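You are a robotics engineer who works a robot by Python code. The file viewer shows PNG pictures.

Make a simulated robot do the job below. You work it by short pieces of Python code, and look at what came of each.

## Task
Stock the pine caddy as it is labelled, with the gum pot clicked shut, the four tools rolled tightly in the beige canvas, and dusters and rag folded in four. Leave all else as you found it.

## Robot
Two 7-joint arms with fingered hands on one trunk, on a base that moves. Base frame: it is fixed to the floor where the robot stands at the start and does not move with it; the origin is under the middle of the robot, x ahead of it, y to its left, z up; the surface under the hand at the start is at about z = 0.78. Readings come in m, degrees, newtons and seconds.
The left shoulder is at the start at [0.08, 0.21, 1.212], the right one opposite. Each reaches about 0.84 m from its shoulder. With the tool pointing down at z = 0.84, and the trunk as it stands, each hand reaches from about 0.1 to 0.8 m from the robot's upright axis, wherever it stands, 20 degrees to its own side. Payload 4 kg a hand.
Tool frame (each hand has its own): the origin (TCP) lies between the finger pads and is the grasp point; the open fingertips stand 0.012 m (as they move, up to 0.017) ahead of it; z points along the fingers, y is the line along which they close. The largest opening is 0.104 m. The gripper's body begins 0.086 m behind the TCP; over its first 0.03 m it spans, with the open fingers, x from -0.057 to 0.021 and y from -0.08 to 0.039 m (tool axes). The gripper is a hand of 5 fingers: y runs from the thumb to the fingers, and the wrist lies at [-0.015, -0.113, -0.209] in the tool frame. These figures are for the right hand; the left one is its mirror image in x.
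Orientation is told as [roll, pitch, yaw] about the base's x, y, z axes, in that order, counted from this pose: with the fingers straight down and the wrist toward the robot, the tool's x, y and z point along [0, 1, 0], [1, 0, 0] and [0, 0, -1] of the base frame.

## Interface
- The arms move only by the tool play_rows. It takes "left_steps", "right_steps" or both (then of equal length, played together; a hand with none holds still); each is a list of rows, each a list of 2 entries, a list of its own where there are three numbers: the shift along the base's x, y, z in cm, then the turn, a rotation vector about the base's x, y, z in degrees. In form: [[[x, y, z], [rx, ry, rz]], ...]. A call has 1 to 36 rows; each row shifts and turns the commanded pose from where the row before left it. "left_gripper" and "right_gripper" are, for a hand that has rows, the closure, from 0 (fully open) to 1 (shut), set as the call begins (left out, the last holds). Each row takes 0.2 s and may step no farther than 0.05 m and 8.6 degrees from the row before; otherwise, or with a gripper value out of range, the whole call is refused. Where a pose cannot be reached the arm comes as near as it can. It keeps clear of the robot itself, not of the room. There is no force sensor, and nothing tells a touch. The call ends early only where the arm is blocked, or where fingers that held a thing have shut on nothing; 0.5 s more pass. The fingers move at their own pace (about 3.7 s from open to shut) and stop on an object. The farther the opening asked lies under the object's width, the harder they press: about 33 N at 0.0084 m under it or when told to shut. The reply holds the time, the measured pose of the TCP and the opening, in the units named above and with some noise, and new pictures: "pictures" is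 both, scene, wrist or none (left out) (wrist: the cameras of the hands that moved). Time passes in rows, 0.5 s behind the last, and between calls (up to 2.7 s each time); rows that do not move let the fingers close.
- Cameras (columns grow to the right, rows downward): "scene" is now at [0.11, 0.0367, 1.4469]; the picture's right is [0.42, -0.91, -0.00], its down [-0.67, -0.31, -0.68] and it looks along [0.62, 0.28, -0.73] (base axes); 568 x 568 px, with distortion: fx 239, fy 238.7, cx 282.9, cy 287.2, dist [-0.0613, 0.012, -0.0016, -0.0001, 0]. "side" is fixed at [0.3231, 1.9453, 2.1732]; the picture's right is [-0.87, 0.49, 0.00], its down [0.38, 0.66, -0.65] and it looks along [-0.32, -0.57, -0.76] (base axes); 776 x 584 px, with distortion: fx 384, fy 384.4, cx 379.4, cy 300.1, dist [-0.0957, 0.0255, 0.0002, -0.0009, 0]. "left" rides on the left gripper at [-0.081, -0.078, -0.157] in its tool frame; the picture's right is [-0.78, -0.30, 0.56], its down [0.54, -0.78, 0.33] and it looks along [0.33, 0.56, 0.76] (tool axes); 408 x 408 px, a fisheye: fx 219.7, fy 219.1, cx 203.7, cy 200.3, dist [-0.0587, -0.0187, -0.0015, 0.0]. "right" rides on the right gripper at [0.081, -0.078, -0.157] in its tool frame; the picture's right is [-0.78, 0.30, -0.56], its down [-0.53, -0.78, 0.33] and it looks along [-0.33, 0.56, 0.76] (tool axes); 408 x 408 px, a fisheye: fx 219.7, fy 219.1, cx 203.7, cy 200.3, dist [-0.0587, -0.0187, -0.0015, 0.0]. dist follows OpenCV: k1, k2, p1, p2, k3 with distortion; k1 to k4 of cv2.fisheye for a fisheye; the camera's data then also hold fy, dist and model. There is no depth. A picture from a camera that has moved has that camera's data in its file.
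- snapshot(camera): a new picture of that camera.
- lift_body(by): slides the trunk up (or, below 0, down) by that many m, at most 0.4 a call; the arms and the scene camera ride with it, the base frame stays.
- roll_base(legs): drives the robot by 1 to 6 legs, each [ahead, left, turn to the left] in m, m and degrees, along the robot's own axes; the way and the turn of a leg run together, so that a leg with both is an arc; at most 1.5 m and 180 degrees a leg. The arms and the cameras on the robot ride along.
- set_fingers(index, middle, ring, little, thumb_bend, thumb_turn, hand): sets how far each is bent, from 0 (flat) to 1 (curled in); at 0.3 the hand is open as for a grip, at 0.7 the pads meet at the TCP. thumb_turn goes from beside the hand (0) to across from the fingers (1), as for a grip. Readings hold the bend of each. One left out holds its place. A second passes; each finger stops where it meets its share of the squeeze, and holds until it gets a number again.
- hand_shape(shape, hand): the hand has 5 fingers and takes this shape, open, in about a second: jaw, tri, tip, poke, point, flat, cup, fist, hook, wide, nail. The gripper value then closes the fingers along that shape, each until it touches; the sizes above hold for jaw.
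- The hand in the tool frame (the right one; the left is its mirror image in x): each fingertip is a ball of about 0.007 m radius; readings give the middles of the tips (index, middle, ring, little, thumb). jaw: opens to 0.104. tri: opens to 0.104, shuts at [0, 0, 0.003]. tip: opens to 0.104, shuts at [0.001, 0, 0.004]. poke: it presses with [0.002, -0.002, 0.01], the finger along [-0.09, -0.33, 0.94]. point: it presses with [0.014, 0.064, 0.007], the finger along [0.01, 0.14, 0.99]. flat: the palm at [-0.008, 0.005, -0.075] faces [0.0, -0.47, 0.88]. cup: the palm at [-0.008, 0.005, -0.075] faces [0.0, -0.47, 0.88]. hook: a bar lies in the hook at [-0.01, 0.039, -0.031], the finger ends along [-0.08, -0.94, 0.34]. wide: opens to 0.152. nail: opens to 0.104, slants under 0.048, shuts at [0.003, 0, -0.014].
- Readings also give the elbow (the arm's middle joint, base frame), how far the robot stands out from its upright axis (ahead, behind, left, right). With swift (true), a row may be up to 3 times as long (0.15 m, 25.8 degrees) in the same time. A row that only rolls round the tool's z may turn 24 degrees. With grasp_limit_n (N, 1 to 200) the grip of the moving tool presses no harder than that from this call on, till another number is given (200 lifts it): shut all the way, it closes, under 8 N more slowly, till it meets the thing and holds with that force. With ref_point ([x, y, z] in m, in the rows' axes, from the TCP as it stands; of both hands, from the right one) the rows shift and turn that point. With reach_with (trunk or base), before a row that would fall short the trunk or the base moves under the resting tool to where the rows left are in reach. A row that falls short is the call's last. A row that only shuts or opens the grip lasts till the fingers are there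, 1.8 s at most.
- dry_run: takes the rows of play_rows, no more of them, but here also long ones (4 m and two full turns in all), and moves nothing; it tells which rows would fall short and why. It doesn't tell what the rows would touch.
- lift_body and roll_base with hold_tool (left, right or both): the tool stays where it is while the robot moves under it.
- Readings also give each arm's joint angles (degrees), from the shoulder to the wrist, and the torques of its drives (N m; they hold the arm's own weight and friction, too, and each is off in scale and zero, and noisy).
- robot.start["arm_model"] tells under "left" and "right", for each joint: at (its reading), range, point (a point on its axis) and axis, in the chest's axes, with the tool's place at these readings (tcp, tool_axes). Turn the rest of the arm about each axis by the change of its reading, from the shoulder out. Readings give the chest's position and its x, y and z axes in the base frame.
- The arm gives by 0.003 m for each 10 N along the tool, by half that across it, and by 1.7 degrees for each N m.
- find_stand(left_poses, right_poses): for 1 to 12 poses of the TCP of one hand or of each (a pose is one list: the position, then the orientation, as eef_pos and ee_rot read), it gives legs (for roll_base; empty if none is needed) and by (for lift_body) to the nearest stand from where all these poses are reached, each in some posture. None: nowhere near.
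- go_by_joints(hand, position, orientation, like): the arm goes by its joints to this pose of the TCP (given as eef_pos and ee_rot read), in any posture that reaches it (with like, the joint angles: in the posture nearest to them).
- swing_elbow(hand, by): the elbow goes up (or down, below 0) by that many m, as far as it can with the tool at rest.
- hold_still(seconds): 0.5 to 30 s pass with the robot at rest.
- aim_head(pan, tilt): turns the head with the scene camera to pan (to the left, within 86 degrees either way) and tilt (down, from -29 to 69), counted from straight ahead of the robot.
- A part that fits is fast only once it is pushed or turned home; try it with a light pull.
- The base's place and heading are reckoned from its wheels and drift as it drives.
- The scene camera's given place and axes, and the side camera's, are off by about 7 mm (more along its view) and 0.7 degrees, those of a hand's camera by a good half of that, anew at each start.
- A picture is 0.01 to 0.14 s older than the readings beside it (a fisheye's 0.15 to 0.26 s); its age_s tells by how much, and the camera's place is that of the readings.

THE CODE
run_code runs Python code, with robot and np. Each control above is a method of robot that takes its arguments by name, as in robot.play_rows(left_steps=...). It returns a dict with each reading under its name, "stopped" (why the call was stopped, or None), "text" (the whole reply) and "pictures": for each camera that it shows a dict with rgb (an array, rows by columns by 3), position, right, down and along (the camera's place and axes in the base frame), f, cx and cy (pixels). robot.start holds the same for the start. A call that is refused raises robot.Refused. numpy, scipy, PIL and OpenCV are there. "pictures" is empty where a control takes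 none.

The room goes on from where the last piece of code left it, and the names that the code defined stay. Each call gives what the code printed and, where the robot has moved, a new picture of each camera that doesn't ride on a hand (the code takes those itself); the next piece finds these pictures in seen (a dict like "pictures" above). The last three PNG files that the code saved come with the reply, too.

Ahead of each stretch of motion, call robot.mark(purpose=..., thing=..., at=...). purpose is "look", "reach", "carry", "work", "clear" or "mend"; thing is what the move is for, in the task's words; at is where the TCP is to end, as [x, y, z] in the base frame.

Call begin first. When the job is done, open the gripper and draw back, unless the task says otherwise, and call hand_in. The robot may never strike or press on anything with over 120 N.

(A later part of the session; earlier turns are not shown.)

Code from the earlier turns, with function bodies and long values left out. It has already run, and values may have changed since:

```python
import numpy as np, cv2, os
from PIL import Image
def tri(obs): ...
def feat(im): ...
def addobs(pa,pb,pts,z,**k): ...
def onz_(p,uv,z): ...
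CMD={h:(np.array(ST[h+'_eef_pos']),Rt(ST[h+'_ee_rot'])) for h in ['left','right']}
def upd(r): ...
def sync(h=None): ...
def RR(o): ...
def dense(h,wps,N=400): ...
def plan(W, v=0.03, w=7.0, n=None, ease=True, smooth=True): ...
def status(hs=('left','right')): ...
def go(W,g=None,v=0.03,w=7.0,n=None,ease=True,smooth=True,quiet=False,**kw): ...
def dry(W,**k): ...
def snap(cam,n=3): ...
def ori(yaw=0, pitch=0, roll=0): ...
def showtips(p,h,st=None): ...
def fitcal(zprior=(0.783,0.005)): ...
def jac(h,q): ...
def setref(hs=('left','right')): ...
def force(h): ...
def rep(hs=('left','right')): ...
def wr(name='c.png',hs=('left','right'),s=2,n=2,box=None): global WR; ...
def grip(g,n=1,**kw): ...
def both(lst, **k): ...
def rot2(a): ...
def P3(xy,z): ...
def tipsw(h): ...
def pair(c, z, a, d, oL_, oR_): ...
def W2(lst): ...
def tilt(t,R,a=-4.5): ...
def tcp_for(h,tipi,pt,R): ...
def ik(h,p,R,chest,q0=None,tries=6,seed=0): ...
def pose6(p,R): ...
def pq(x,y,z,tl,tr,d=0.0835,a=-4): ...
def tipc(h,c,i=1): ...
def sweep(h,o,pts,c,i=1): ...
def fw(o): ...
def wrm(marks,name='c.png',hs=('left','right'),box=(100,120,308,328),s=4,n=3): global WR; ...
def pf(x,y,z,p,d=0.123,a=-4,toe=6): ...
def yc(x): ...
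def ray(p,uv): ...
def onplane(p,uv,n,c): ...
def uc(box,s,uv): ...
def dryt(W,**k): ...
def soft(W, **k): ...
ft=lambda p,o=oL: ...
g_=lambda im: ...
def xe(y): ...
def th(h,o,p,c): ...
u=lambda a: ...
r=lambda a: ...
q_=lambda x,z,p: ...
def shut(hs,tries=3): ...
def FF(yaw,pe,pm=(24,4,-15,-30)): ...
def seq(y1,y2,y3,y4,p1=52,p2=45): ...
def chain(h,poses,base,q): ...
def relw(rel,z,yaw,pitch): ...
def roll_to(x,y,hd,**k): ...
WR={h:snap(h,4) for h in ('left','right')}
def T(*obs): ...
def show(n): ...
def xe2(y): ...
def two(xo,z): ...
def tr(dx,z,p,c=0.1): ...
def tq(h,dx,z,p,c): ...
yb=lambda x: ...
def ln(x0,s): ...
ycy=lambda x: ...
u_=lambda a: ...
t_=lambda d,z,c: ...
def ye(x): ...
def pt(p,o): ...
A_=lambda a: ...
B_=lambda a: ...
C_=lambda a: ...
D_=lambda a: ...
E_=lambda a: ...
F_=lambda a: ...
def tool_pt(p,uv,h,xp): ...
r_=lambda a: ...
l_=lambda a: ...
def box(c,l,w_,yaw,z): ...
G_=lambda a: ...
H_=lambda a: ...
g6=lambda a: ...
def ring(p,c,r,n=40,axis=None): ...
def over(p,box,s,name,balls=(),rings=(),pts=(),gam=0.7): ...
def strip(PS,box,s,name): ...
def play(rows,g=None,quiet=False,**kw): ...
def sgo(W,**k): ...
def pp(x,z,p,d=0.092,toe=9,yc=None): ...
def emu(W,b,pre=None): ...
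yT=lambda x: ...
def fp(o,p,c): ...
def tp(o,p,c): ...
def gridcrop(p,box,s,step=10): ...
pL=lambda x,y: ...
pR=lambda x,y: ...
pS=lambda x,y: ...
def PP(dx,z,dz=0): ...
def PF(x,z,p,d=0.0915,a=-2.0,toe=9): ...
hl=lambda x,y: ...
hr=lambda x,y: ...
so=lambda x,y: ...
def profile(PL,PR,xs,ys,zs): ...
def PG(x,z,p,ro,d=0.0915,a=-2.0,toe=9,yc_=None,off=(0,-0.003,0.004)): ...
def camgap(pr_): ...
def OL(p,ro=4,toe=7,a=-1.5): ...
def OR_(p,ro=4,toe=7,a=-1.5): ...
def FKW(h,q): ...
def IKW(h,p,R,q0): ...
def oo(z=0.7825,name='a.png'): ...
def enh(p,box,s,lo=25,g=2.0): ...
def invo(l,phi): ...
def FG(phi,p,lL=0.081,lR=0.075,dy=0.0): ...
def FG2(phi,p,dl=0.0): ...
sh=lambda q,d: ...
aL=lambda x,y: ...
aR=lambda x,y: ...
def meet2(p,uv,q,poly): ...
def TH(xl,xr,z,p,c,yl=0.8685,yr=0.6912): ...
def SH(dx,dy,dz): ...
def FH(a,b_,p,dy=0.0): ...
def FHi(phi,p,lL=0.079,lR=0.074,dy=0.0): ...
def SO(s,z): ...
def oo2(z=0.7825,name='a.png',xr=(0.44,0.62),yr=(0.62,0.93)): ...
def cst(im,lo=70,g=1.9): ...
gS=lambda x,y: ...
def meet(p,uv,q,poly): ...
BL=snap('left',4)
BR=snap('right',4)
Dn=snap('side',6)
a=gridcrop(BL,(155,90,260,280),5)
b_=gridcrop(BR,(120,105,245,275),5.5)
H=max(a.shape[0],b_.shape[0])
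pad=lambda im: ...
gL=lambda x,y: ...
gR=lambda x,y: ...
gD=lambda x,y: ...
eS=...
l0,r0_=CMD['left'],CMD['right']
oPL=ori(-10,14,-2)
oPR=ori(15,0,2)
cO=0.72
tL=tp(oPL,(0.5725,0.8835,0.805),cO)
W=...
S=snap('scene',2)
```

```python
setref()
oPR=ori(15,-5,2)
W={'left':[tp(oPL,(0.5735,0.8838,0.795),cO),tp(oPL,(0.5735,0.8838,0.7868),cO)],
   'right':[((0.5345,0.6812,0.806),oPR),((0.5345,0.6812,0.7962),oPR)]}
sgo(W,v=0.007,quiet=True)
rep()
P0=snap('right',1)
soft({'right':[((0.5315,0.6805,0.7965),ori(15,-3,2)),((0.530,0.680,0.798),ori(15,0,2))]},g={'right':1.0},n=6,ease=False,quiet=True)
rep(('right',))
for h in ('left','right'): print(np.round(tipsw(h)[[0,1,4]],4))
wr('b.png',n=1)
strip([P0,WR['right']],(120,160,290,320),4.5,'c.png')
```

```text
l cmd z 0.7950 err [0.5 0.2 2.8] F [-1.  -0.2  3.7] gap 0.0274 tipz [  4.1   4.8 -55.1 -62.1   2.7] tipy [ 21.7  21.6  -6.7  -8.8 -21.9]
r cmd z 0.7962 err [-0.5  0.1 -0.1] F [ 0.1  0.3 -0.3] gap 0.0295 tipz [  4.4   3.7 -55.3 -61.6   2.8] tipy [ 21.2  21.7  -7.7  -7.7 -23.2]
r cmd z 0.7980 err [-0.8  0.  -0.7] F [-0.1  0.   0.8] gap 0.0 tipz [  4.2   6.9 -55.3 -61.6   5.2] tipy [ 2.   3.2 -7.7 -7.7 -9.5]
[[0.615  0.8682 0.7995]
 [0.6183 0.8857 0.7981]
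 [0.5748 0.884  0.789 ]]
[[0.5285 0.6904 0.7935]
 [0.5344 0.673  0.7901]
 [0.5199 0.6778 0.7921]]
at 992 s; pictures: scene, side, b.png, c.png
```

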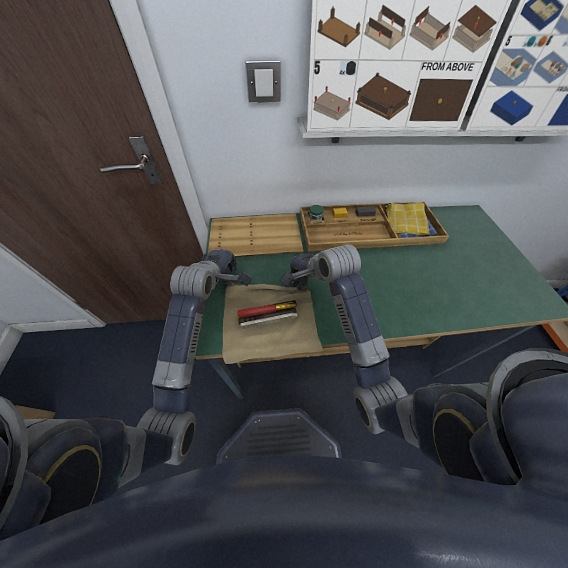

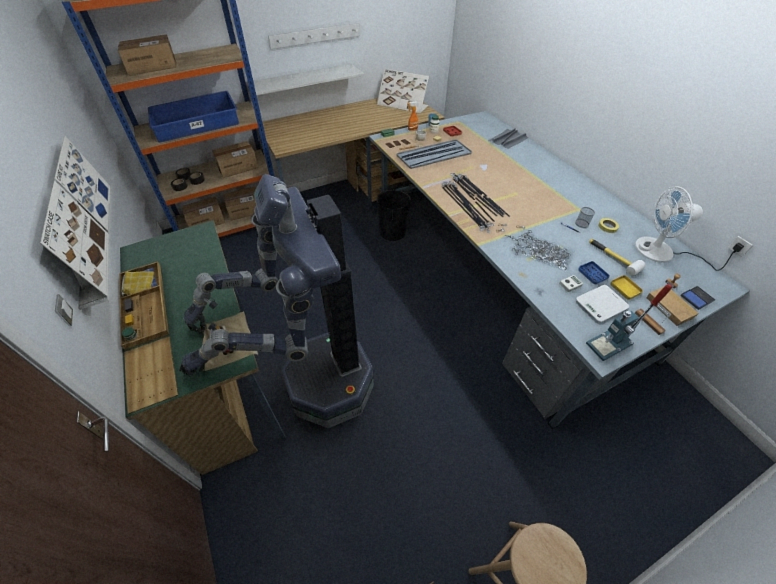

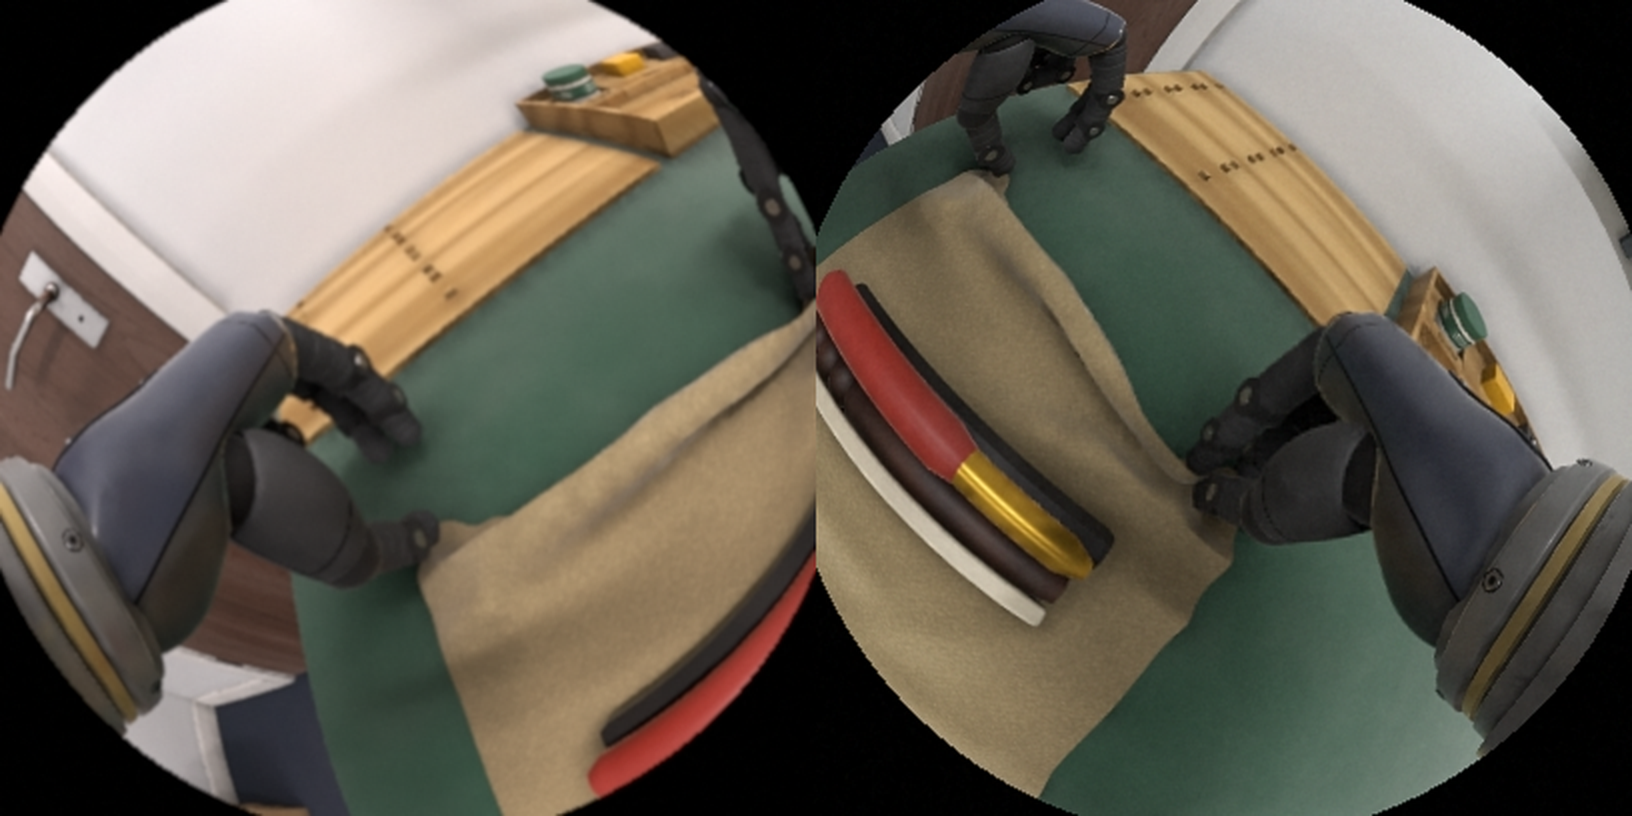

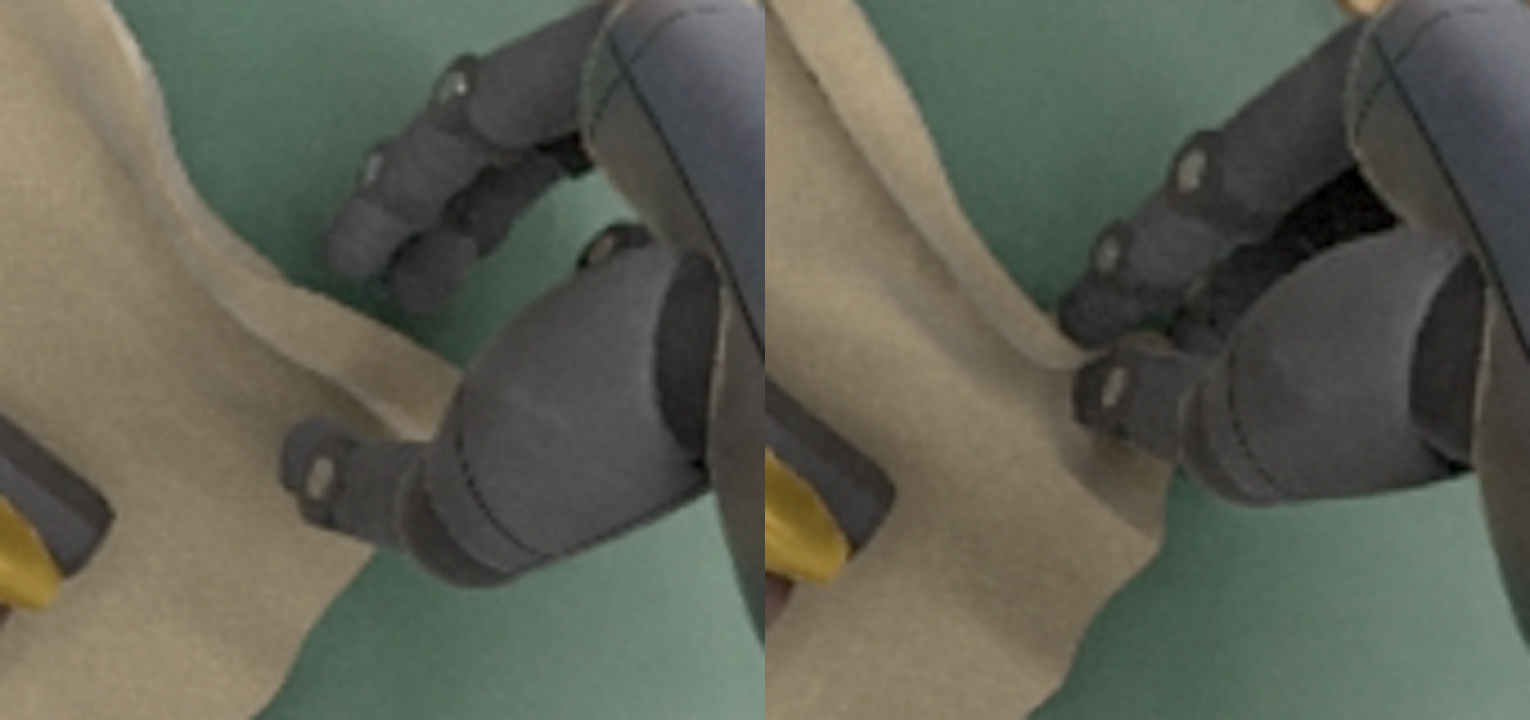

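```python
robot.mark(purpose='mend',thing='beige canvas',at=[0.525,0.668,0.845])
W={'left':[tp(oPL,(0.5765,0.890,0.7868),cO),tp(oPL,(0.580,0.897,0.7868),cO)],
   'right':[((0.532,0.677,0.818),ori(13,0,2)),((0.527,0.670,0.842),ori(9,2,2))]}
soft(W,v=0.008,quiet=True)
rep()
wr('b.png',n=2); S=snap('scene',2); Dn=snap('side',3)
Image.fromarray(cst(gridcrop(S,(205,255,330,335),11),50,1.8)).save('a.png')
Image.fromarray(cst(gridcrop(Dn,(175,305,255,385),10),40,1.8)).save('c.png')
```

```text
l cmd z 0.7950 err [ 0.3 -2.2  2.5] F [ 0.3 -3.8  3. ] gap 0.0281 tipz [  4.1   4.8 -55.1 -62.1   2.8] tipy [ 21.7  21.6  -6.7  -8.8 -23.1]
r cmd z 0.8420 err [-0.2  0.7 -0.5] F [-1.1  2.5  0.6] gap 0.0 tipz [  4.2   6.5 -65.1 -71.4   4.1] tipy [ 2.   3.1 -4.2 -5.8 -7.8]
at 994 s; pictures: scene, side, b.png, a.png, c.png
```

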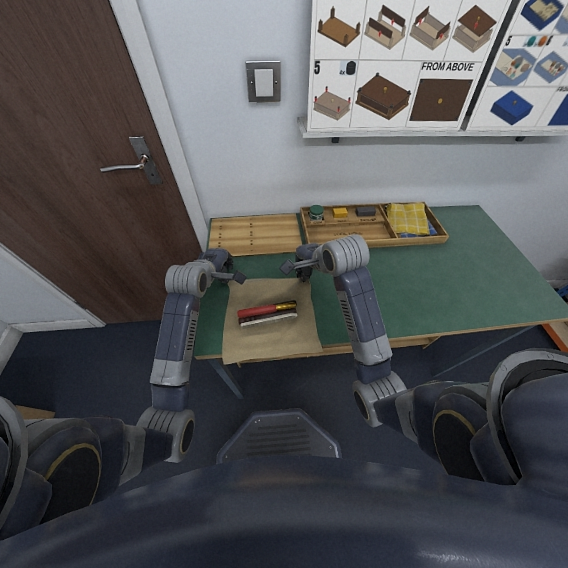

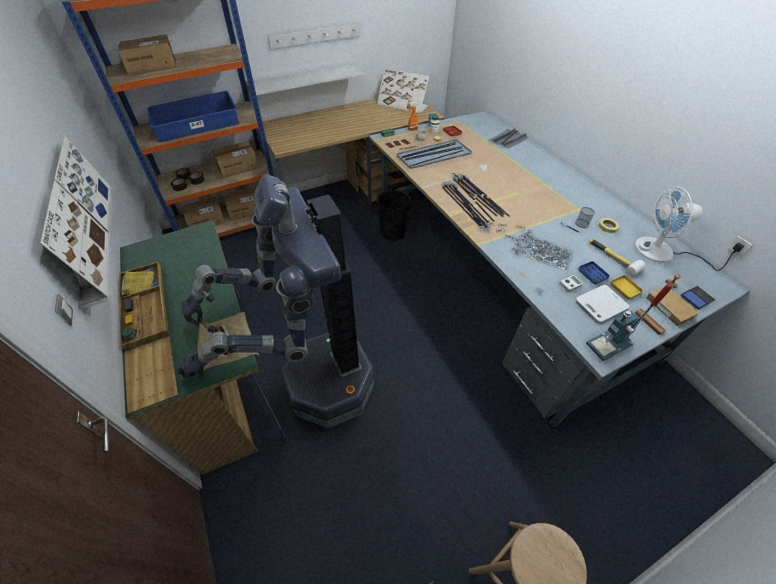

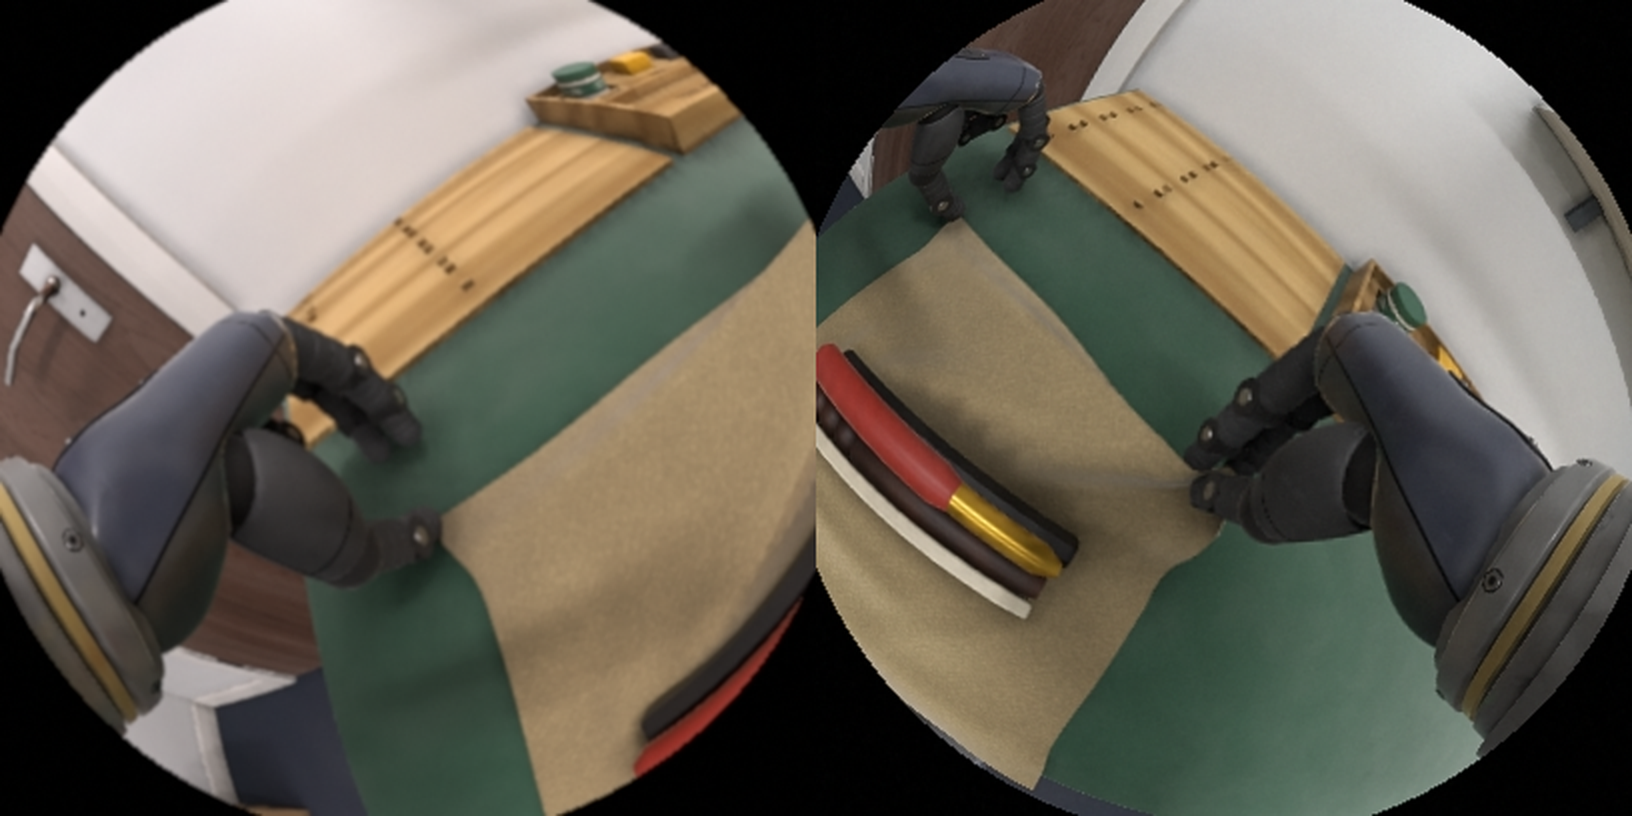

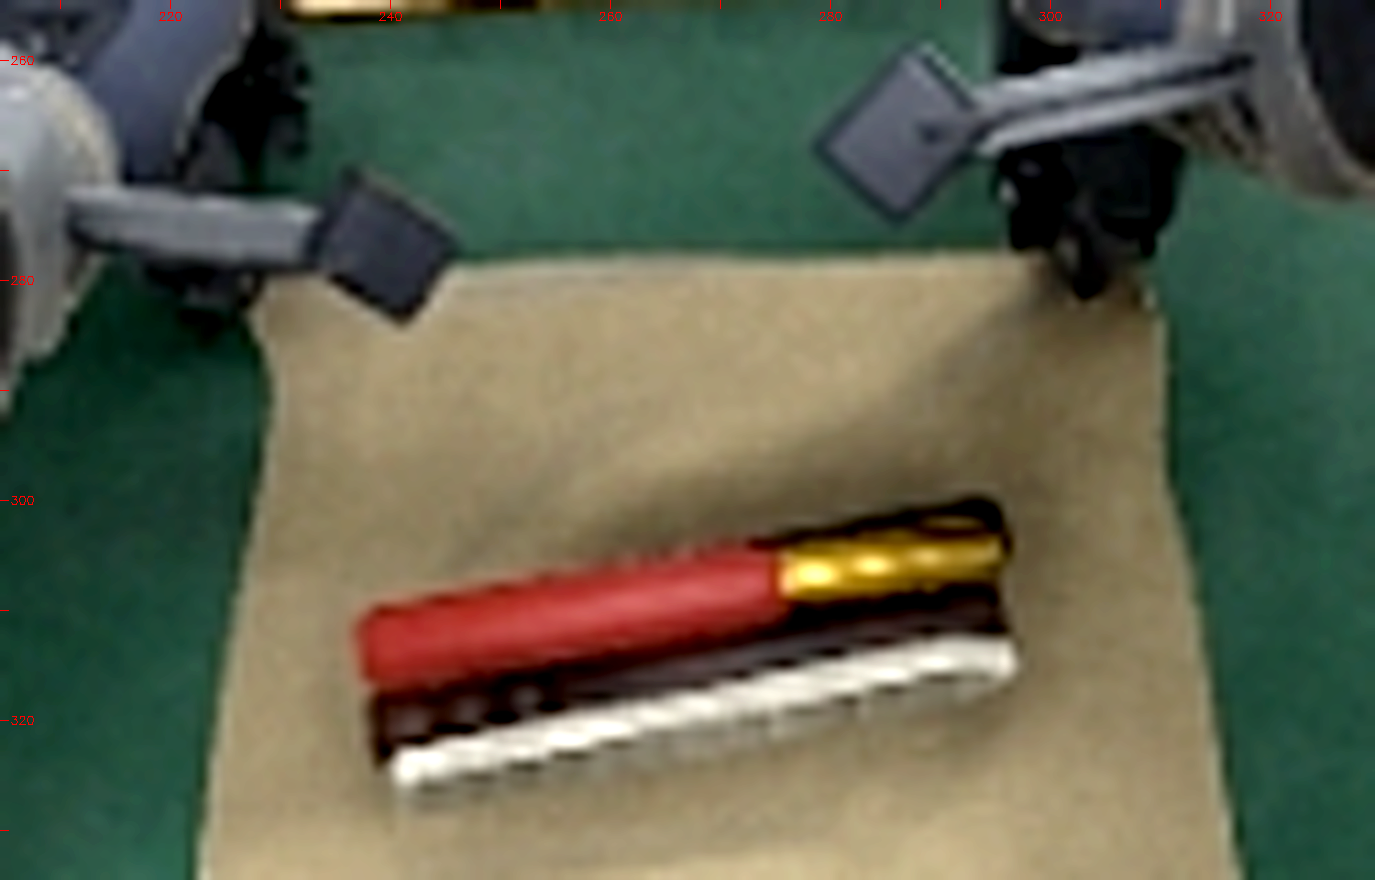

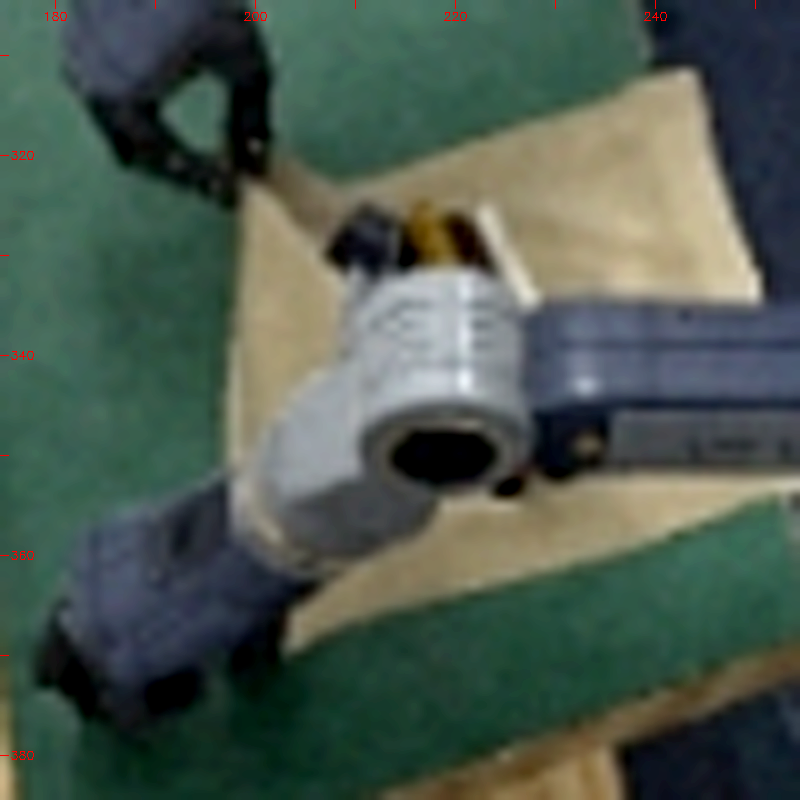

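```python
BL=snap('left',4); BR=snap('right',4); Dn=snap('side',8)
Image.fromarray(np.hstack([enh(BR,(160,200,240,300),8,10,2.6),enh(BR,(45,85,135,185),8,10,2.2)])).save('a.png')
Image.fromarray(enh(BL,(190,95,408,320),4.5,30,2.0)).save('b.png')
Image.fromarray(enh(Dn,(188,312,218,357),20,20,1.8)).save('c.png')
eS=np.array([(205+x/11-0.5,255+y/11-0.5) for x,y in [(260,283),(450,268),(600,257),(800,255),(1010,250)]])
for q in [(1150,425),(1110,378),(1060,318),(1010,268),(975,235)]: print('R',meet(BR,hr(*q),S,eS))
for q in [(450,508),(520,465),(600,405),(680,340),(760,275)]: print('L',meet(BL,hl(*q),S,eS))
```

```text
R (array([0.5374, 0.7063, 0.82  ]), 1.34)
R (array([0.5433, 0.7354, 0.82  ]), 0.5)
R (array([0.5572, 0.7769, 0.8103]), 0.0)
R (array([0.5587, 0.8183, 0.8122]), 0.0)
R (array([0.5561, 0.8485, 0.8169]), 0.0)
L (array([0.5885, 0.8848, 0.778 ]), 0.38)
L (array([0.5604, 0.8468, 0.8112]), 0.0)
L (array([0.5524, 0.8161, 0.8199]), 0.09)
L (array([0.5497, 0.782 , 0.8199]), 0.22)
L (array([0.5429, 0.7377, 0.8199]), 0.7)
at 994 s; pictures: a.png, b.png, c.png
```

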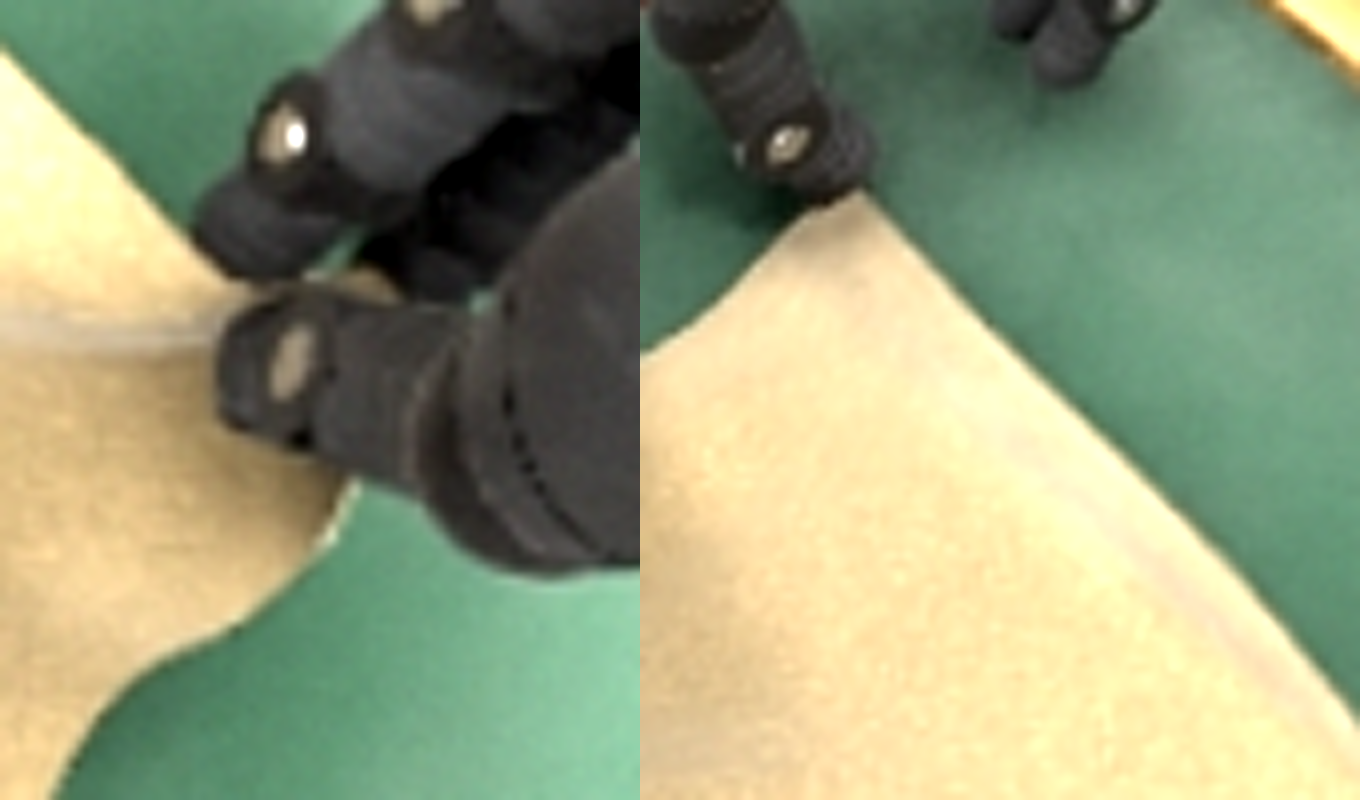

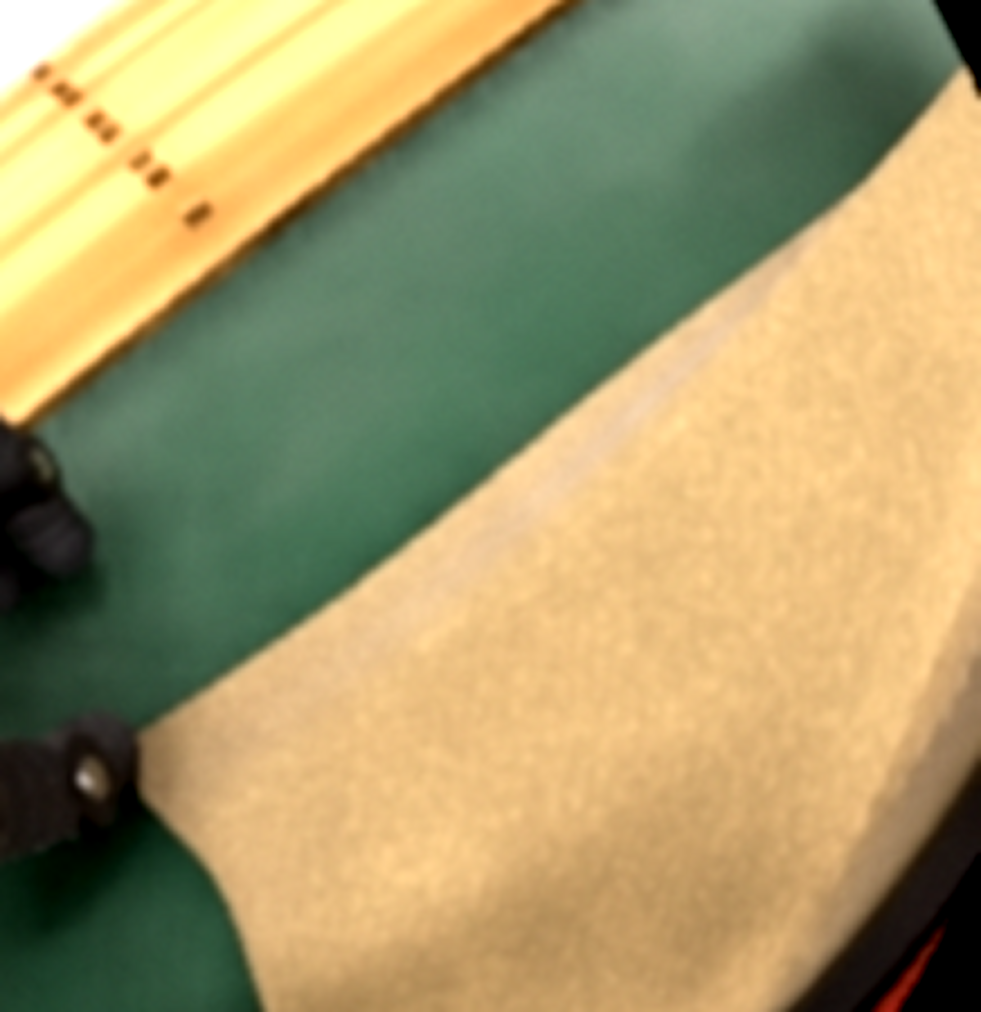

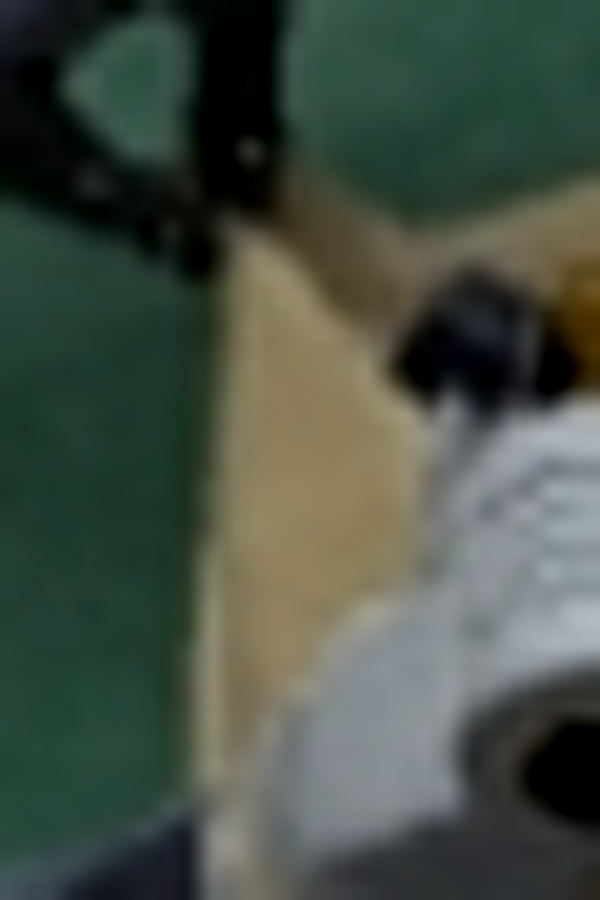

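```python
import inspect
status()
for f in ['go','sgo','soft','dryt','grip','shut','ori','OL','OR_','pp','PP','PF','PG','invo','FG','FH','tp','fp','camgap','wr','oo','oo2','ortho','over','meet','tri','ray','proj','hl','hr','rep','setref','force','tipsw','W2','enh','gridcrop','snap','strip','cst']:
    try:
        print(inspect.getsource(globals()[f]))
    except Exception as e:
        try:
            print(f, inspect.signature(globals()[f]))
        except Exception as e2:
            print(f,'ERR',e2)
```

```text
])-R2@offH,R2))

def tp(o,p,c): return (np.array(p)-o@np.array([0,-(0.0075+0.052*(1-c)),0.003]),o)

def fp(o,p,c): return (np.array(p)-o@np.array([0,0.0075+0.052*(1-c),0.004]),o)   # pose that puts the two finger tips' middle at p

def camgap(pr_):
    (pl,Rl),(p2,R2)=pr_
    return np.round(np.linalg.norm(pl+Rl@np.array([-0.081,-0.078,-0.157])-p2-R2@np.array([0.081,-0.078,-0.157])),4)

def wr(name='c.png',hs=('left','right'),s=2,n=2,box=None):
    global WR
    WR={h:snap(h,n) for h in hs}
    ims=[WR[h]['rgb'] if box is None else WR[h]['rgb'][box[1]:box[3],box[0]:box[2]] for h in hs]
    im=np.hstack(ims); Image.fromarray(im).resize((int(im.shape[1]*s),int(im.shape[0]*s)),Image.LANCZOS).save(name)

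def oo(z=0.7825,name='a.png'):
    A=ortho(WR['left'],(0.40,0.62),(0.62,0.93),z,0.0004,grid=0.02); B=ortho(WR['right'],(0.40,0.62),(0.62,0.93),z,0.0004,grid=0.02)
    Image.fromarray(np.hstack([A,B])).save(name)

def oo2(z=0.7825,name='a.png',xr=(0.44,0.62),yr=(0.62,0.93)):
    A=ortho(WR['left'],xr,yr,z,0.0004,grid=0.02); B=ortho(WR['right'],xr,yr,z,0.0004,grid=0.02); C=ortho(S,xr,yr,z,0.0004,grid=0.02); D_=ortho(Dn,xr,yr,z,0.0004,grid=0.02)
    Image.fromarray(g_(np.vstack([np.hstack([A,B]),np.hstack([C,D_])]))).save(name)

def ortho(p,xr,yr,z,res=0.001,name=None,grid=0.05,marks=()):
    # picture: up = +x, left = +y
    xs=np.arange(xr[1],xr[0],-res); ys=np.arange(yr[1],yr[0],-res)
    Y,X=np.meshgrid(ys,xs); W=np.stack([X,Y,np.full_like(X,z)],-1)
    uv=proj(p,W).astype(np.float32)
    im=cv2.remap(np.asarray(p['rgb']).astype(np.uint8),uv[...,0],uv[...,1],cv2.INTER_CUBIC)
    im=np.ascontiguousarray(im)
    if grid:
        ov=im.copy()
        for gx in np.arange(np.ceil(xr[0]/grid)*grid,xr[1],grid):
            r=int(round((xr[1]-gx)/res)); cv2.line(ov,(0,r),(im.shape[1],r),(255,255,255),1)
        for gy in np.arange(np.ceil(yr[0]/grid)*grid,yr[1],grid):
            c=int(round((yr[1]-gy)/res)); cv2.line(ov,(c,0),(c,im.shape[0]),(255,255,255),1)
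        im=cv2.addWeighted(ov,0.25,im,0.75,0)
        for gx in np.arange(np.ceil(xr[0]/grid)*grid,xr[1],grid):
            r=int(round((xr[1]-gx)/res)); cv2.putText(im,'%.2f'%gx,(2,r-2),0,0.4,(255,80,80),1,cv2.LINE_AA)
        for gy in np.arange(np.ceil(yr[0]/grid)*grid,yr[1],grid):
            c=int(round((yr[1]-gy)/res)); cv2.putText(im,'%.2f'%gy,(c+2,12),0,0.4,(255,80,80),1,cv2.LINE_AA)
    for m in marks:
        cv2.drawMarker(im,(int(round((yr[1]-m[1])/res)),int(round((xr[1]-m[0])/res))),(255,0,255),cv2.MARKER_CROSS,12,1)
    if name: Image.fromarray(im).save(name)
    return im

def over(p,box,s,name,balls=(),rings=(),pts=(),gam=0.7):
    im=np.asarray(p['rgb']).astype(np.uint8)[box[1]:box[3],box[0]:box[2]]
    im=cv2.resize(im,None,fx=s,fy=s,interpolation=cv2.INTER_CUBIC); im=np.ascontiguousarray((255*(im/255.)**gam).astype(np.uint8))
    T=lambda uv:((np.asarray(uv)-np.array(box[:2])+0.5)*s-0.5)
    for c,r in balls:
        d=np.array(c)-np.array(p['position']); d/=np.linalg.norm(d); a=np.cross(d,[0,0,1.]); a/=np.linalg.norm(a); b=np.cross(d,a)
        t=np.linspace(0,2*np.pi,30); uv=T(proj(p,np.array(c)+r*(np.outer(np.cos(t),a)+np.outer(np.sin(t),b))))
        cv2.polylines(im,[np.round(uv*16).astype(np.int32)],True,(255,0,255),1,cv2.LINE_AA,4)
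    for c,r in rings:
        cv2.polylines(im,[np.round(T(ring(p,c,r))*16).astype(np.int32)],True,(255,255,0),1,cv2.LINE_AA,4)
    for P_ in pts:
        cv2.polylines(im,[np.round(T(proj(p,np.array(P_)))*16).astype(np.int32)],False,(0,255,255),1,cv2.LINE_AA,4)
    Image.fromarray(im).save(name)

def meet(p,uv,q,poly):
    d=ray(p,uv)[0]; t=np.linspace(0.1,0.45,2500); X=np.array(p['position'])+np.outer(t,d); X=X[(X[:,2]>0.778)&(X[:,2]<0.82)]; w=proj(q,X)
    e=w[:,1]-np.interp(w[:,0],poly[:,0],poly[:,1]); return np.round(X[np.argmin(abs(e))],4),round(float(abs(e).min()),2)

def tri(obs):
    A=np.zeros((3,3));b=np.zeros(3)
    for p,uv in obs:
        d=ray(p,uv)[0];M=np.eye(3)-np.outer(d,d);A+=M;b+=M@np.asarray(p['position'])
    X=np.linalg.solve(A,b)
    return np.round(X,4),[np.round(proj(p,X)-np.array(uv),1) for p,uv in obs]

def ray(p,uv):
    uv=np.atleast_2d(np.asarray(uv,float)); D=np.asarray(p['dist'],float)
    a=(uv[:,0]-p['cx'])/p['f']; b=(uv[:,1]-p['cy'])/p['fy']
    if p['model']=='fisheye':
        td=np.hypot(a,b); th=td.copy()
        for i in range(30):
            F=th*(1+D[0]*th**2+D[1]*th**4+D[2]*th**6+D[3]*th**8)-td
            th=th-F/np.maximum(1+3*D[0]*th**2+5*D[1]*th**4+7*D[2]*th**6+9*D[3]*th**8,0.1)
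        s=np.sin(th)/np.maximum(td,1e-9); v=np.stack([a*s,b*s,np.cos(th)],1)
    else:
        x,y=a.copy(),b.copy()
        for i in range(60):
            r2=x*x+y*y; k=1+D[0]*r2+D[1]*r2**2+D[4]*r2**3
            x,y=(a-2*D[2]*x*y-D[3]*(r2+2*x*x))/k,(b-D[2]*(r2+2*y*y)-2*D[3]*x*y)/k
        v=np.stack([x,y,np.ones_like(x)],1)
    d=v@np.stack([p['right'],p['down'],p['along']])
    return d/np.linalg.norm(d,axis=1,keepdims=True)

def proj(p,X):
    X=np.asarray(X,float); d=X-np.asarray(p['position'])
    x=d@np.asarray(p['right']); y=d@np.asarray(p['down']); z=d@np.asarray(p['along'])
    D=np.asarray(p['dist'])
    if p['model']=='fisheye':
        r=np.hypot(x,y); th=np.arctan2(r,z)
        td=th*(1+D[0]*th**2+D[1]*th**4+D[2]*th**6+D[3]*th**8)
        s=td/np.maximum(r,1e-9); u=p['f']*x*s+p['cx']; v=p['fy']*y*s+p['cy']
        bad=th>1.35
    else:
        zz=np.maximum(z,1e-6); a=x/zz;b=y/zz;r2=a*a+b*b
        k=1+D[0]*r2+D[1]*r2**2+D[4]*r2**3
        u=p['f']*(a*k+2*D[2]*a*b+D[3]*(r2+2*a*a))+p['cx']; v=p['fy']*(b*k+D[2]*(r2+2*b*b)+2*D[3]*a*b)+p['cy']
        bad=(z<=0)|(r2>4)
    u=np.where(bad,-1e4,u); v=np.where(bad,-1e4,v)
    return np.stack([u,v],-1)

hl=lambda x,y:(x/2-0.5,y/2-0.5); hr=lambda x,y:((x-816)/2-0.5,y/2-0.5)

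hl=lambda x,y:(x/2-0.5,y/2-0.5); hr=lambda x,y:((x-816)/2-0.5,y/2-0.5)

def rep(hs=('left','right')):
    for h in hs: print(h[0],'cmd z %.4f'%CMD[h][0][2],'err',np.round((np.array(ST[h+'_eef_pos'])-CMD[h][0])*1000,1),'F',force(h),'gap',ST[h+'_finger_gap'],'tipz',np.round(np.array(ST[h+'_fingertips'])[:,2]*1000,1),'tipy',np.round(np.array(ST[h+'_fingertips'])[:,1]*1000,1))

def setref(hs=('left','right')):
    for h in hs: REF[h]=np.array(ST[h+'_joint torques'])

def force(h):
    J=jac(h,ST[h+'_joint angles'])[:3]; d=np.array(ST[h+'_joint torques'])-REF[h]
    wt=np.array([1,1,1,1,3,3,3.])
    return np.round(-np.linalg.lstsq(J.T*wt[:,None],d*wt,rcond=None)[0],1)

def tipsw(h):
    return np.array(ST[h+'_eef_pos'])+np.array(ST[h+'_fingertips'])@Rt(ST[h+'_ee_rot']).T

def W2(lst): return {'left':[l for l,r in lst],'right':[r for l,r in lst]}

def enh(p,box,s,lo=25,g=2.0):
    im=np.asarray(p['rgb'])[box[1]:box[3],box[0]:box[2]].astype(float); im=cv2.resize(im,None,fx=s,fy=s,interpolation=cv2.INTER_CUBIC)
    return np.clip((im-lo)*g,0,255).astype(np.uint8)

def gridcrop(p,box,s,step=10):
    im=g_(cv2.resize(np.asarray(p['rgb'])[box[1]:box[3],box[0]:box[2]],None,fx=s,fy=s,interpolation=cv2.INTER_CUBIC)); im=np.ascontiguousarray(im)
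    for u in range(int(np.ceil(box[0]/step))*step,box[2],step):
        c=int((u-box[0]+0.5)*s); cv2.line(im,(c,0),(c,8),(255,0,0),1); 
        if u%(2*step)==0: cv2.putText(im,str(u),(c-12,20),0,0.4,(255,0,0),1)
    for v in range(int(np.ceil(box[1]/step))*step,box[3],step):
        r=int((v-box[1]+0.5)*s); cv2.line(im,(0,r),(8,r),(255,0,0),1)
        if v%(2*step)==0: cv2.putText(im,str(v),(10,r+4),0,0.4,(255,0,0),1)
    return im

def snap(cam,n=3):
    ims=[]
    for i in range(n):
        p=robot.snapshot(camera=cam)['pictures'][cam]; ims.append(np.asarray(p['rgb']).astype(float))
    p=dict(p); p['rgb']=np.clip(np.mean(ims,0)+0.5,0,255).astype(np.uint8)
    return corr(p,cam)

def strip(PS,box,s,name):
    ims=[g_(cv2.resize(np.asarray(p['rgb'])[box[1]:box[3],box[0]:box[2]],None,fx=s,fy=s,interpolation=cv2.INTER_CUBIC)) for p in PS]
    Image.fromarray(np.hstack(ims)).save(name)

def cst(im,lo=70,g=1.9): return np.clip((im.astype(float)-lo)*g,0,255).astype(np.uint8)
at 994 s; pictures: none, as the robot has not moved
```

```python
status()
```

```text
left pos [0.6007, 0.8913, 0.7975] rot [-2.2, -14.1, -9.9] gap 0.0281 err mm [ 0.3 -2.2  2.5] q [-0.8, 15.3, -8.4, 96.7, 1.6, -60.5, 3.7] tq [1.36, 6.92, 1.5, 4.66, -0.83, 0.46, -0.25]
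right pos [0.5268, 0.6707, 0.8415] rot [2.0, -2.1, 9.1] gap 0.0 err mm [-0.2  0.7 -0.5] q [2.0, 21.5, -15.9, 106.2, 5.7, -87.5, 5.0] tq [0.69, 9.03, 1.2, 5.1, -0.65, 0.82, -0.17]
at 994 s; pictures: none, as the robot has not moved
```

```python
wr('c.png'); S=snap('scene',3); Dn=snap('side',3)
Image.fromarray(cv2.resize(S['rgb'],None,fx=2,fy=2,interpolation=cv2.INTER_CUBIC)).save('a.png')
Image.fromarray(gridcrop(Dn,(185,290,285,390),9)).save('b.png')
print(np.round(tipsw('left'),4)); print(np.round(tipsw('right'),4))
```

```text
[[0.6208 0.8786 0.7991]
 [0.6241 0.8961 0.7978]
 [0.5859 0.9212 0.8483]
 [0.5843 0.9331 0.8542]
 [0.579  0.8937 0.7892]]
[[0.5273 0.6811 0.8377]
 [0.5314 0.6631 0.8348]
 [0.5247 0.6427 0.9055]
 [0.5248 0.6305 0.9113]
 [0.519  0.6712 0.8372]]
at 994 s; pictures: c.png, a.png, b.png
```

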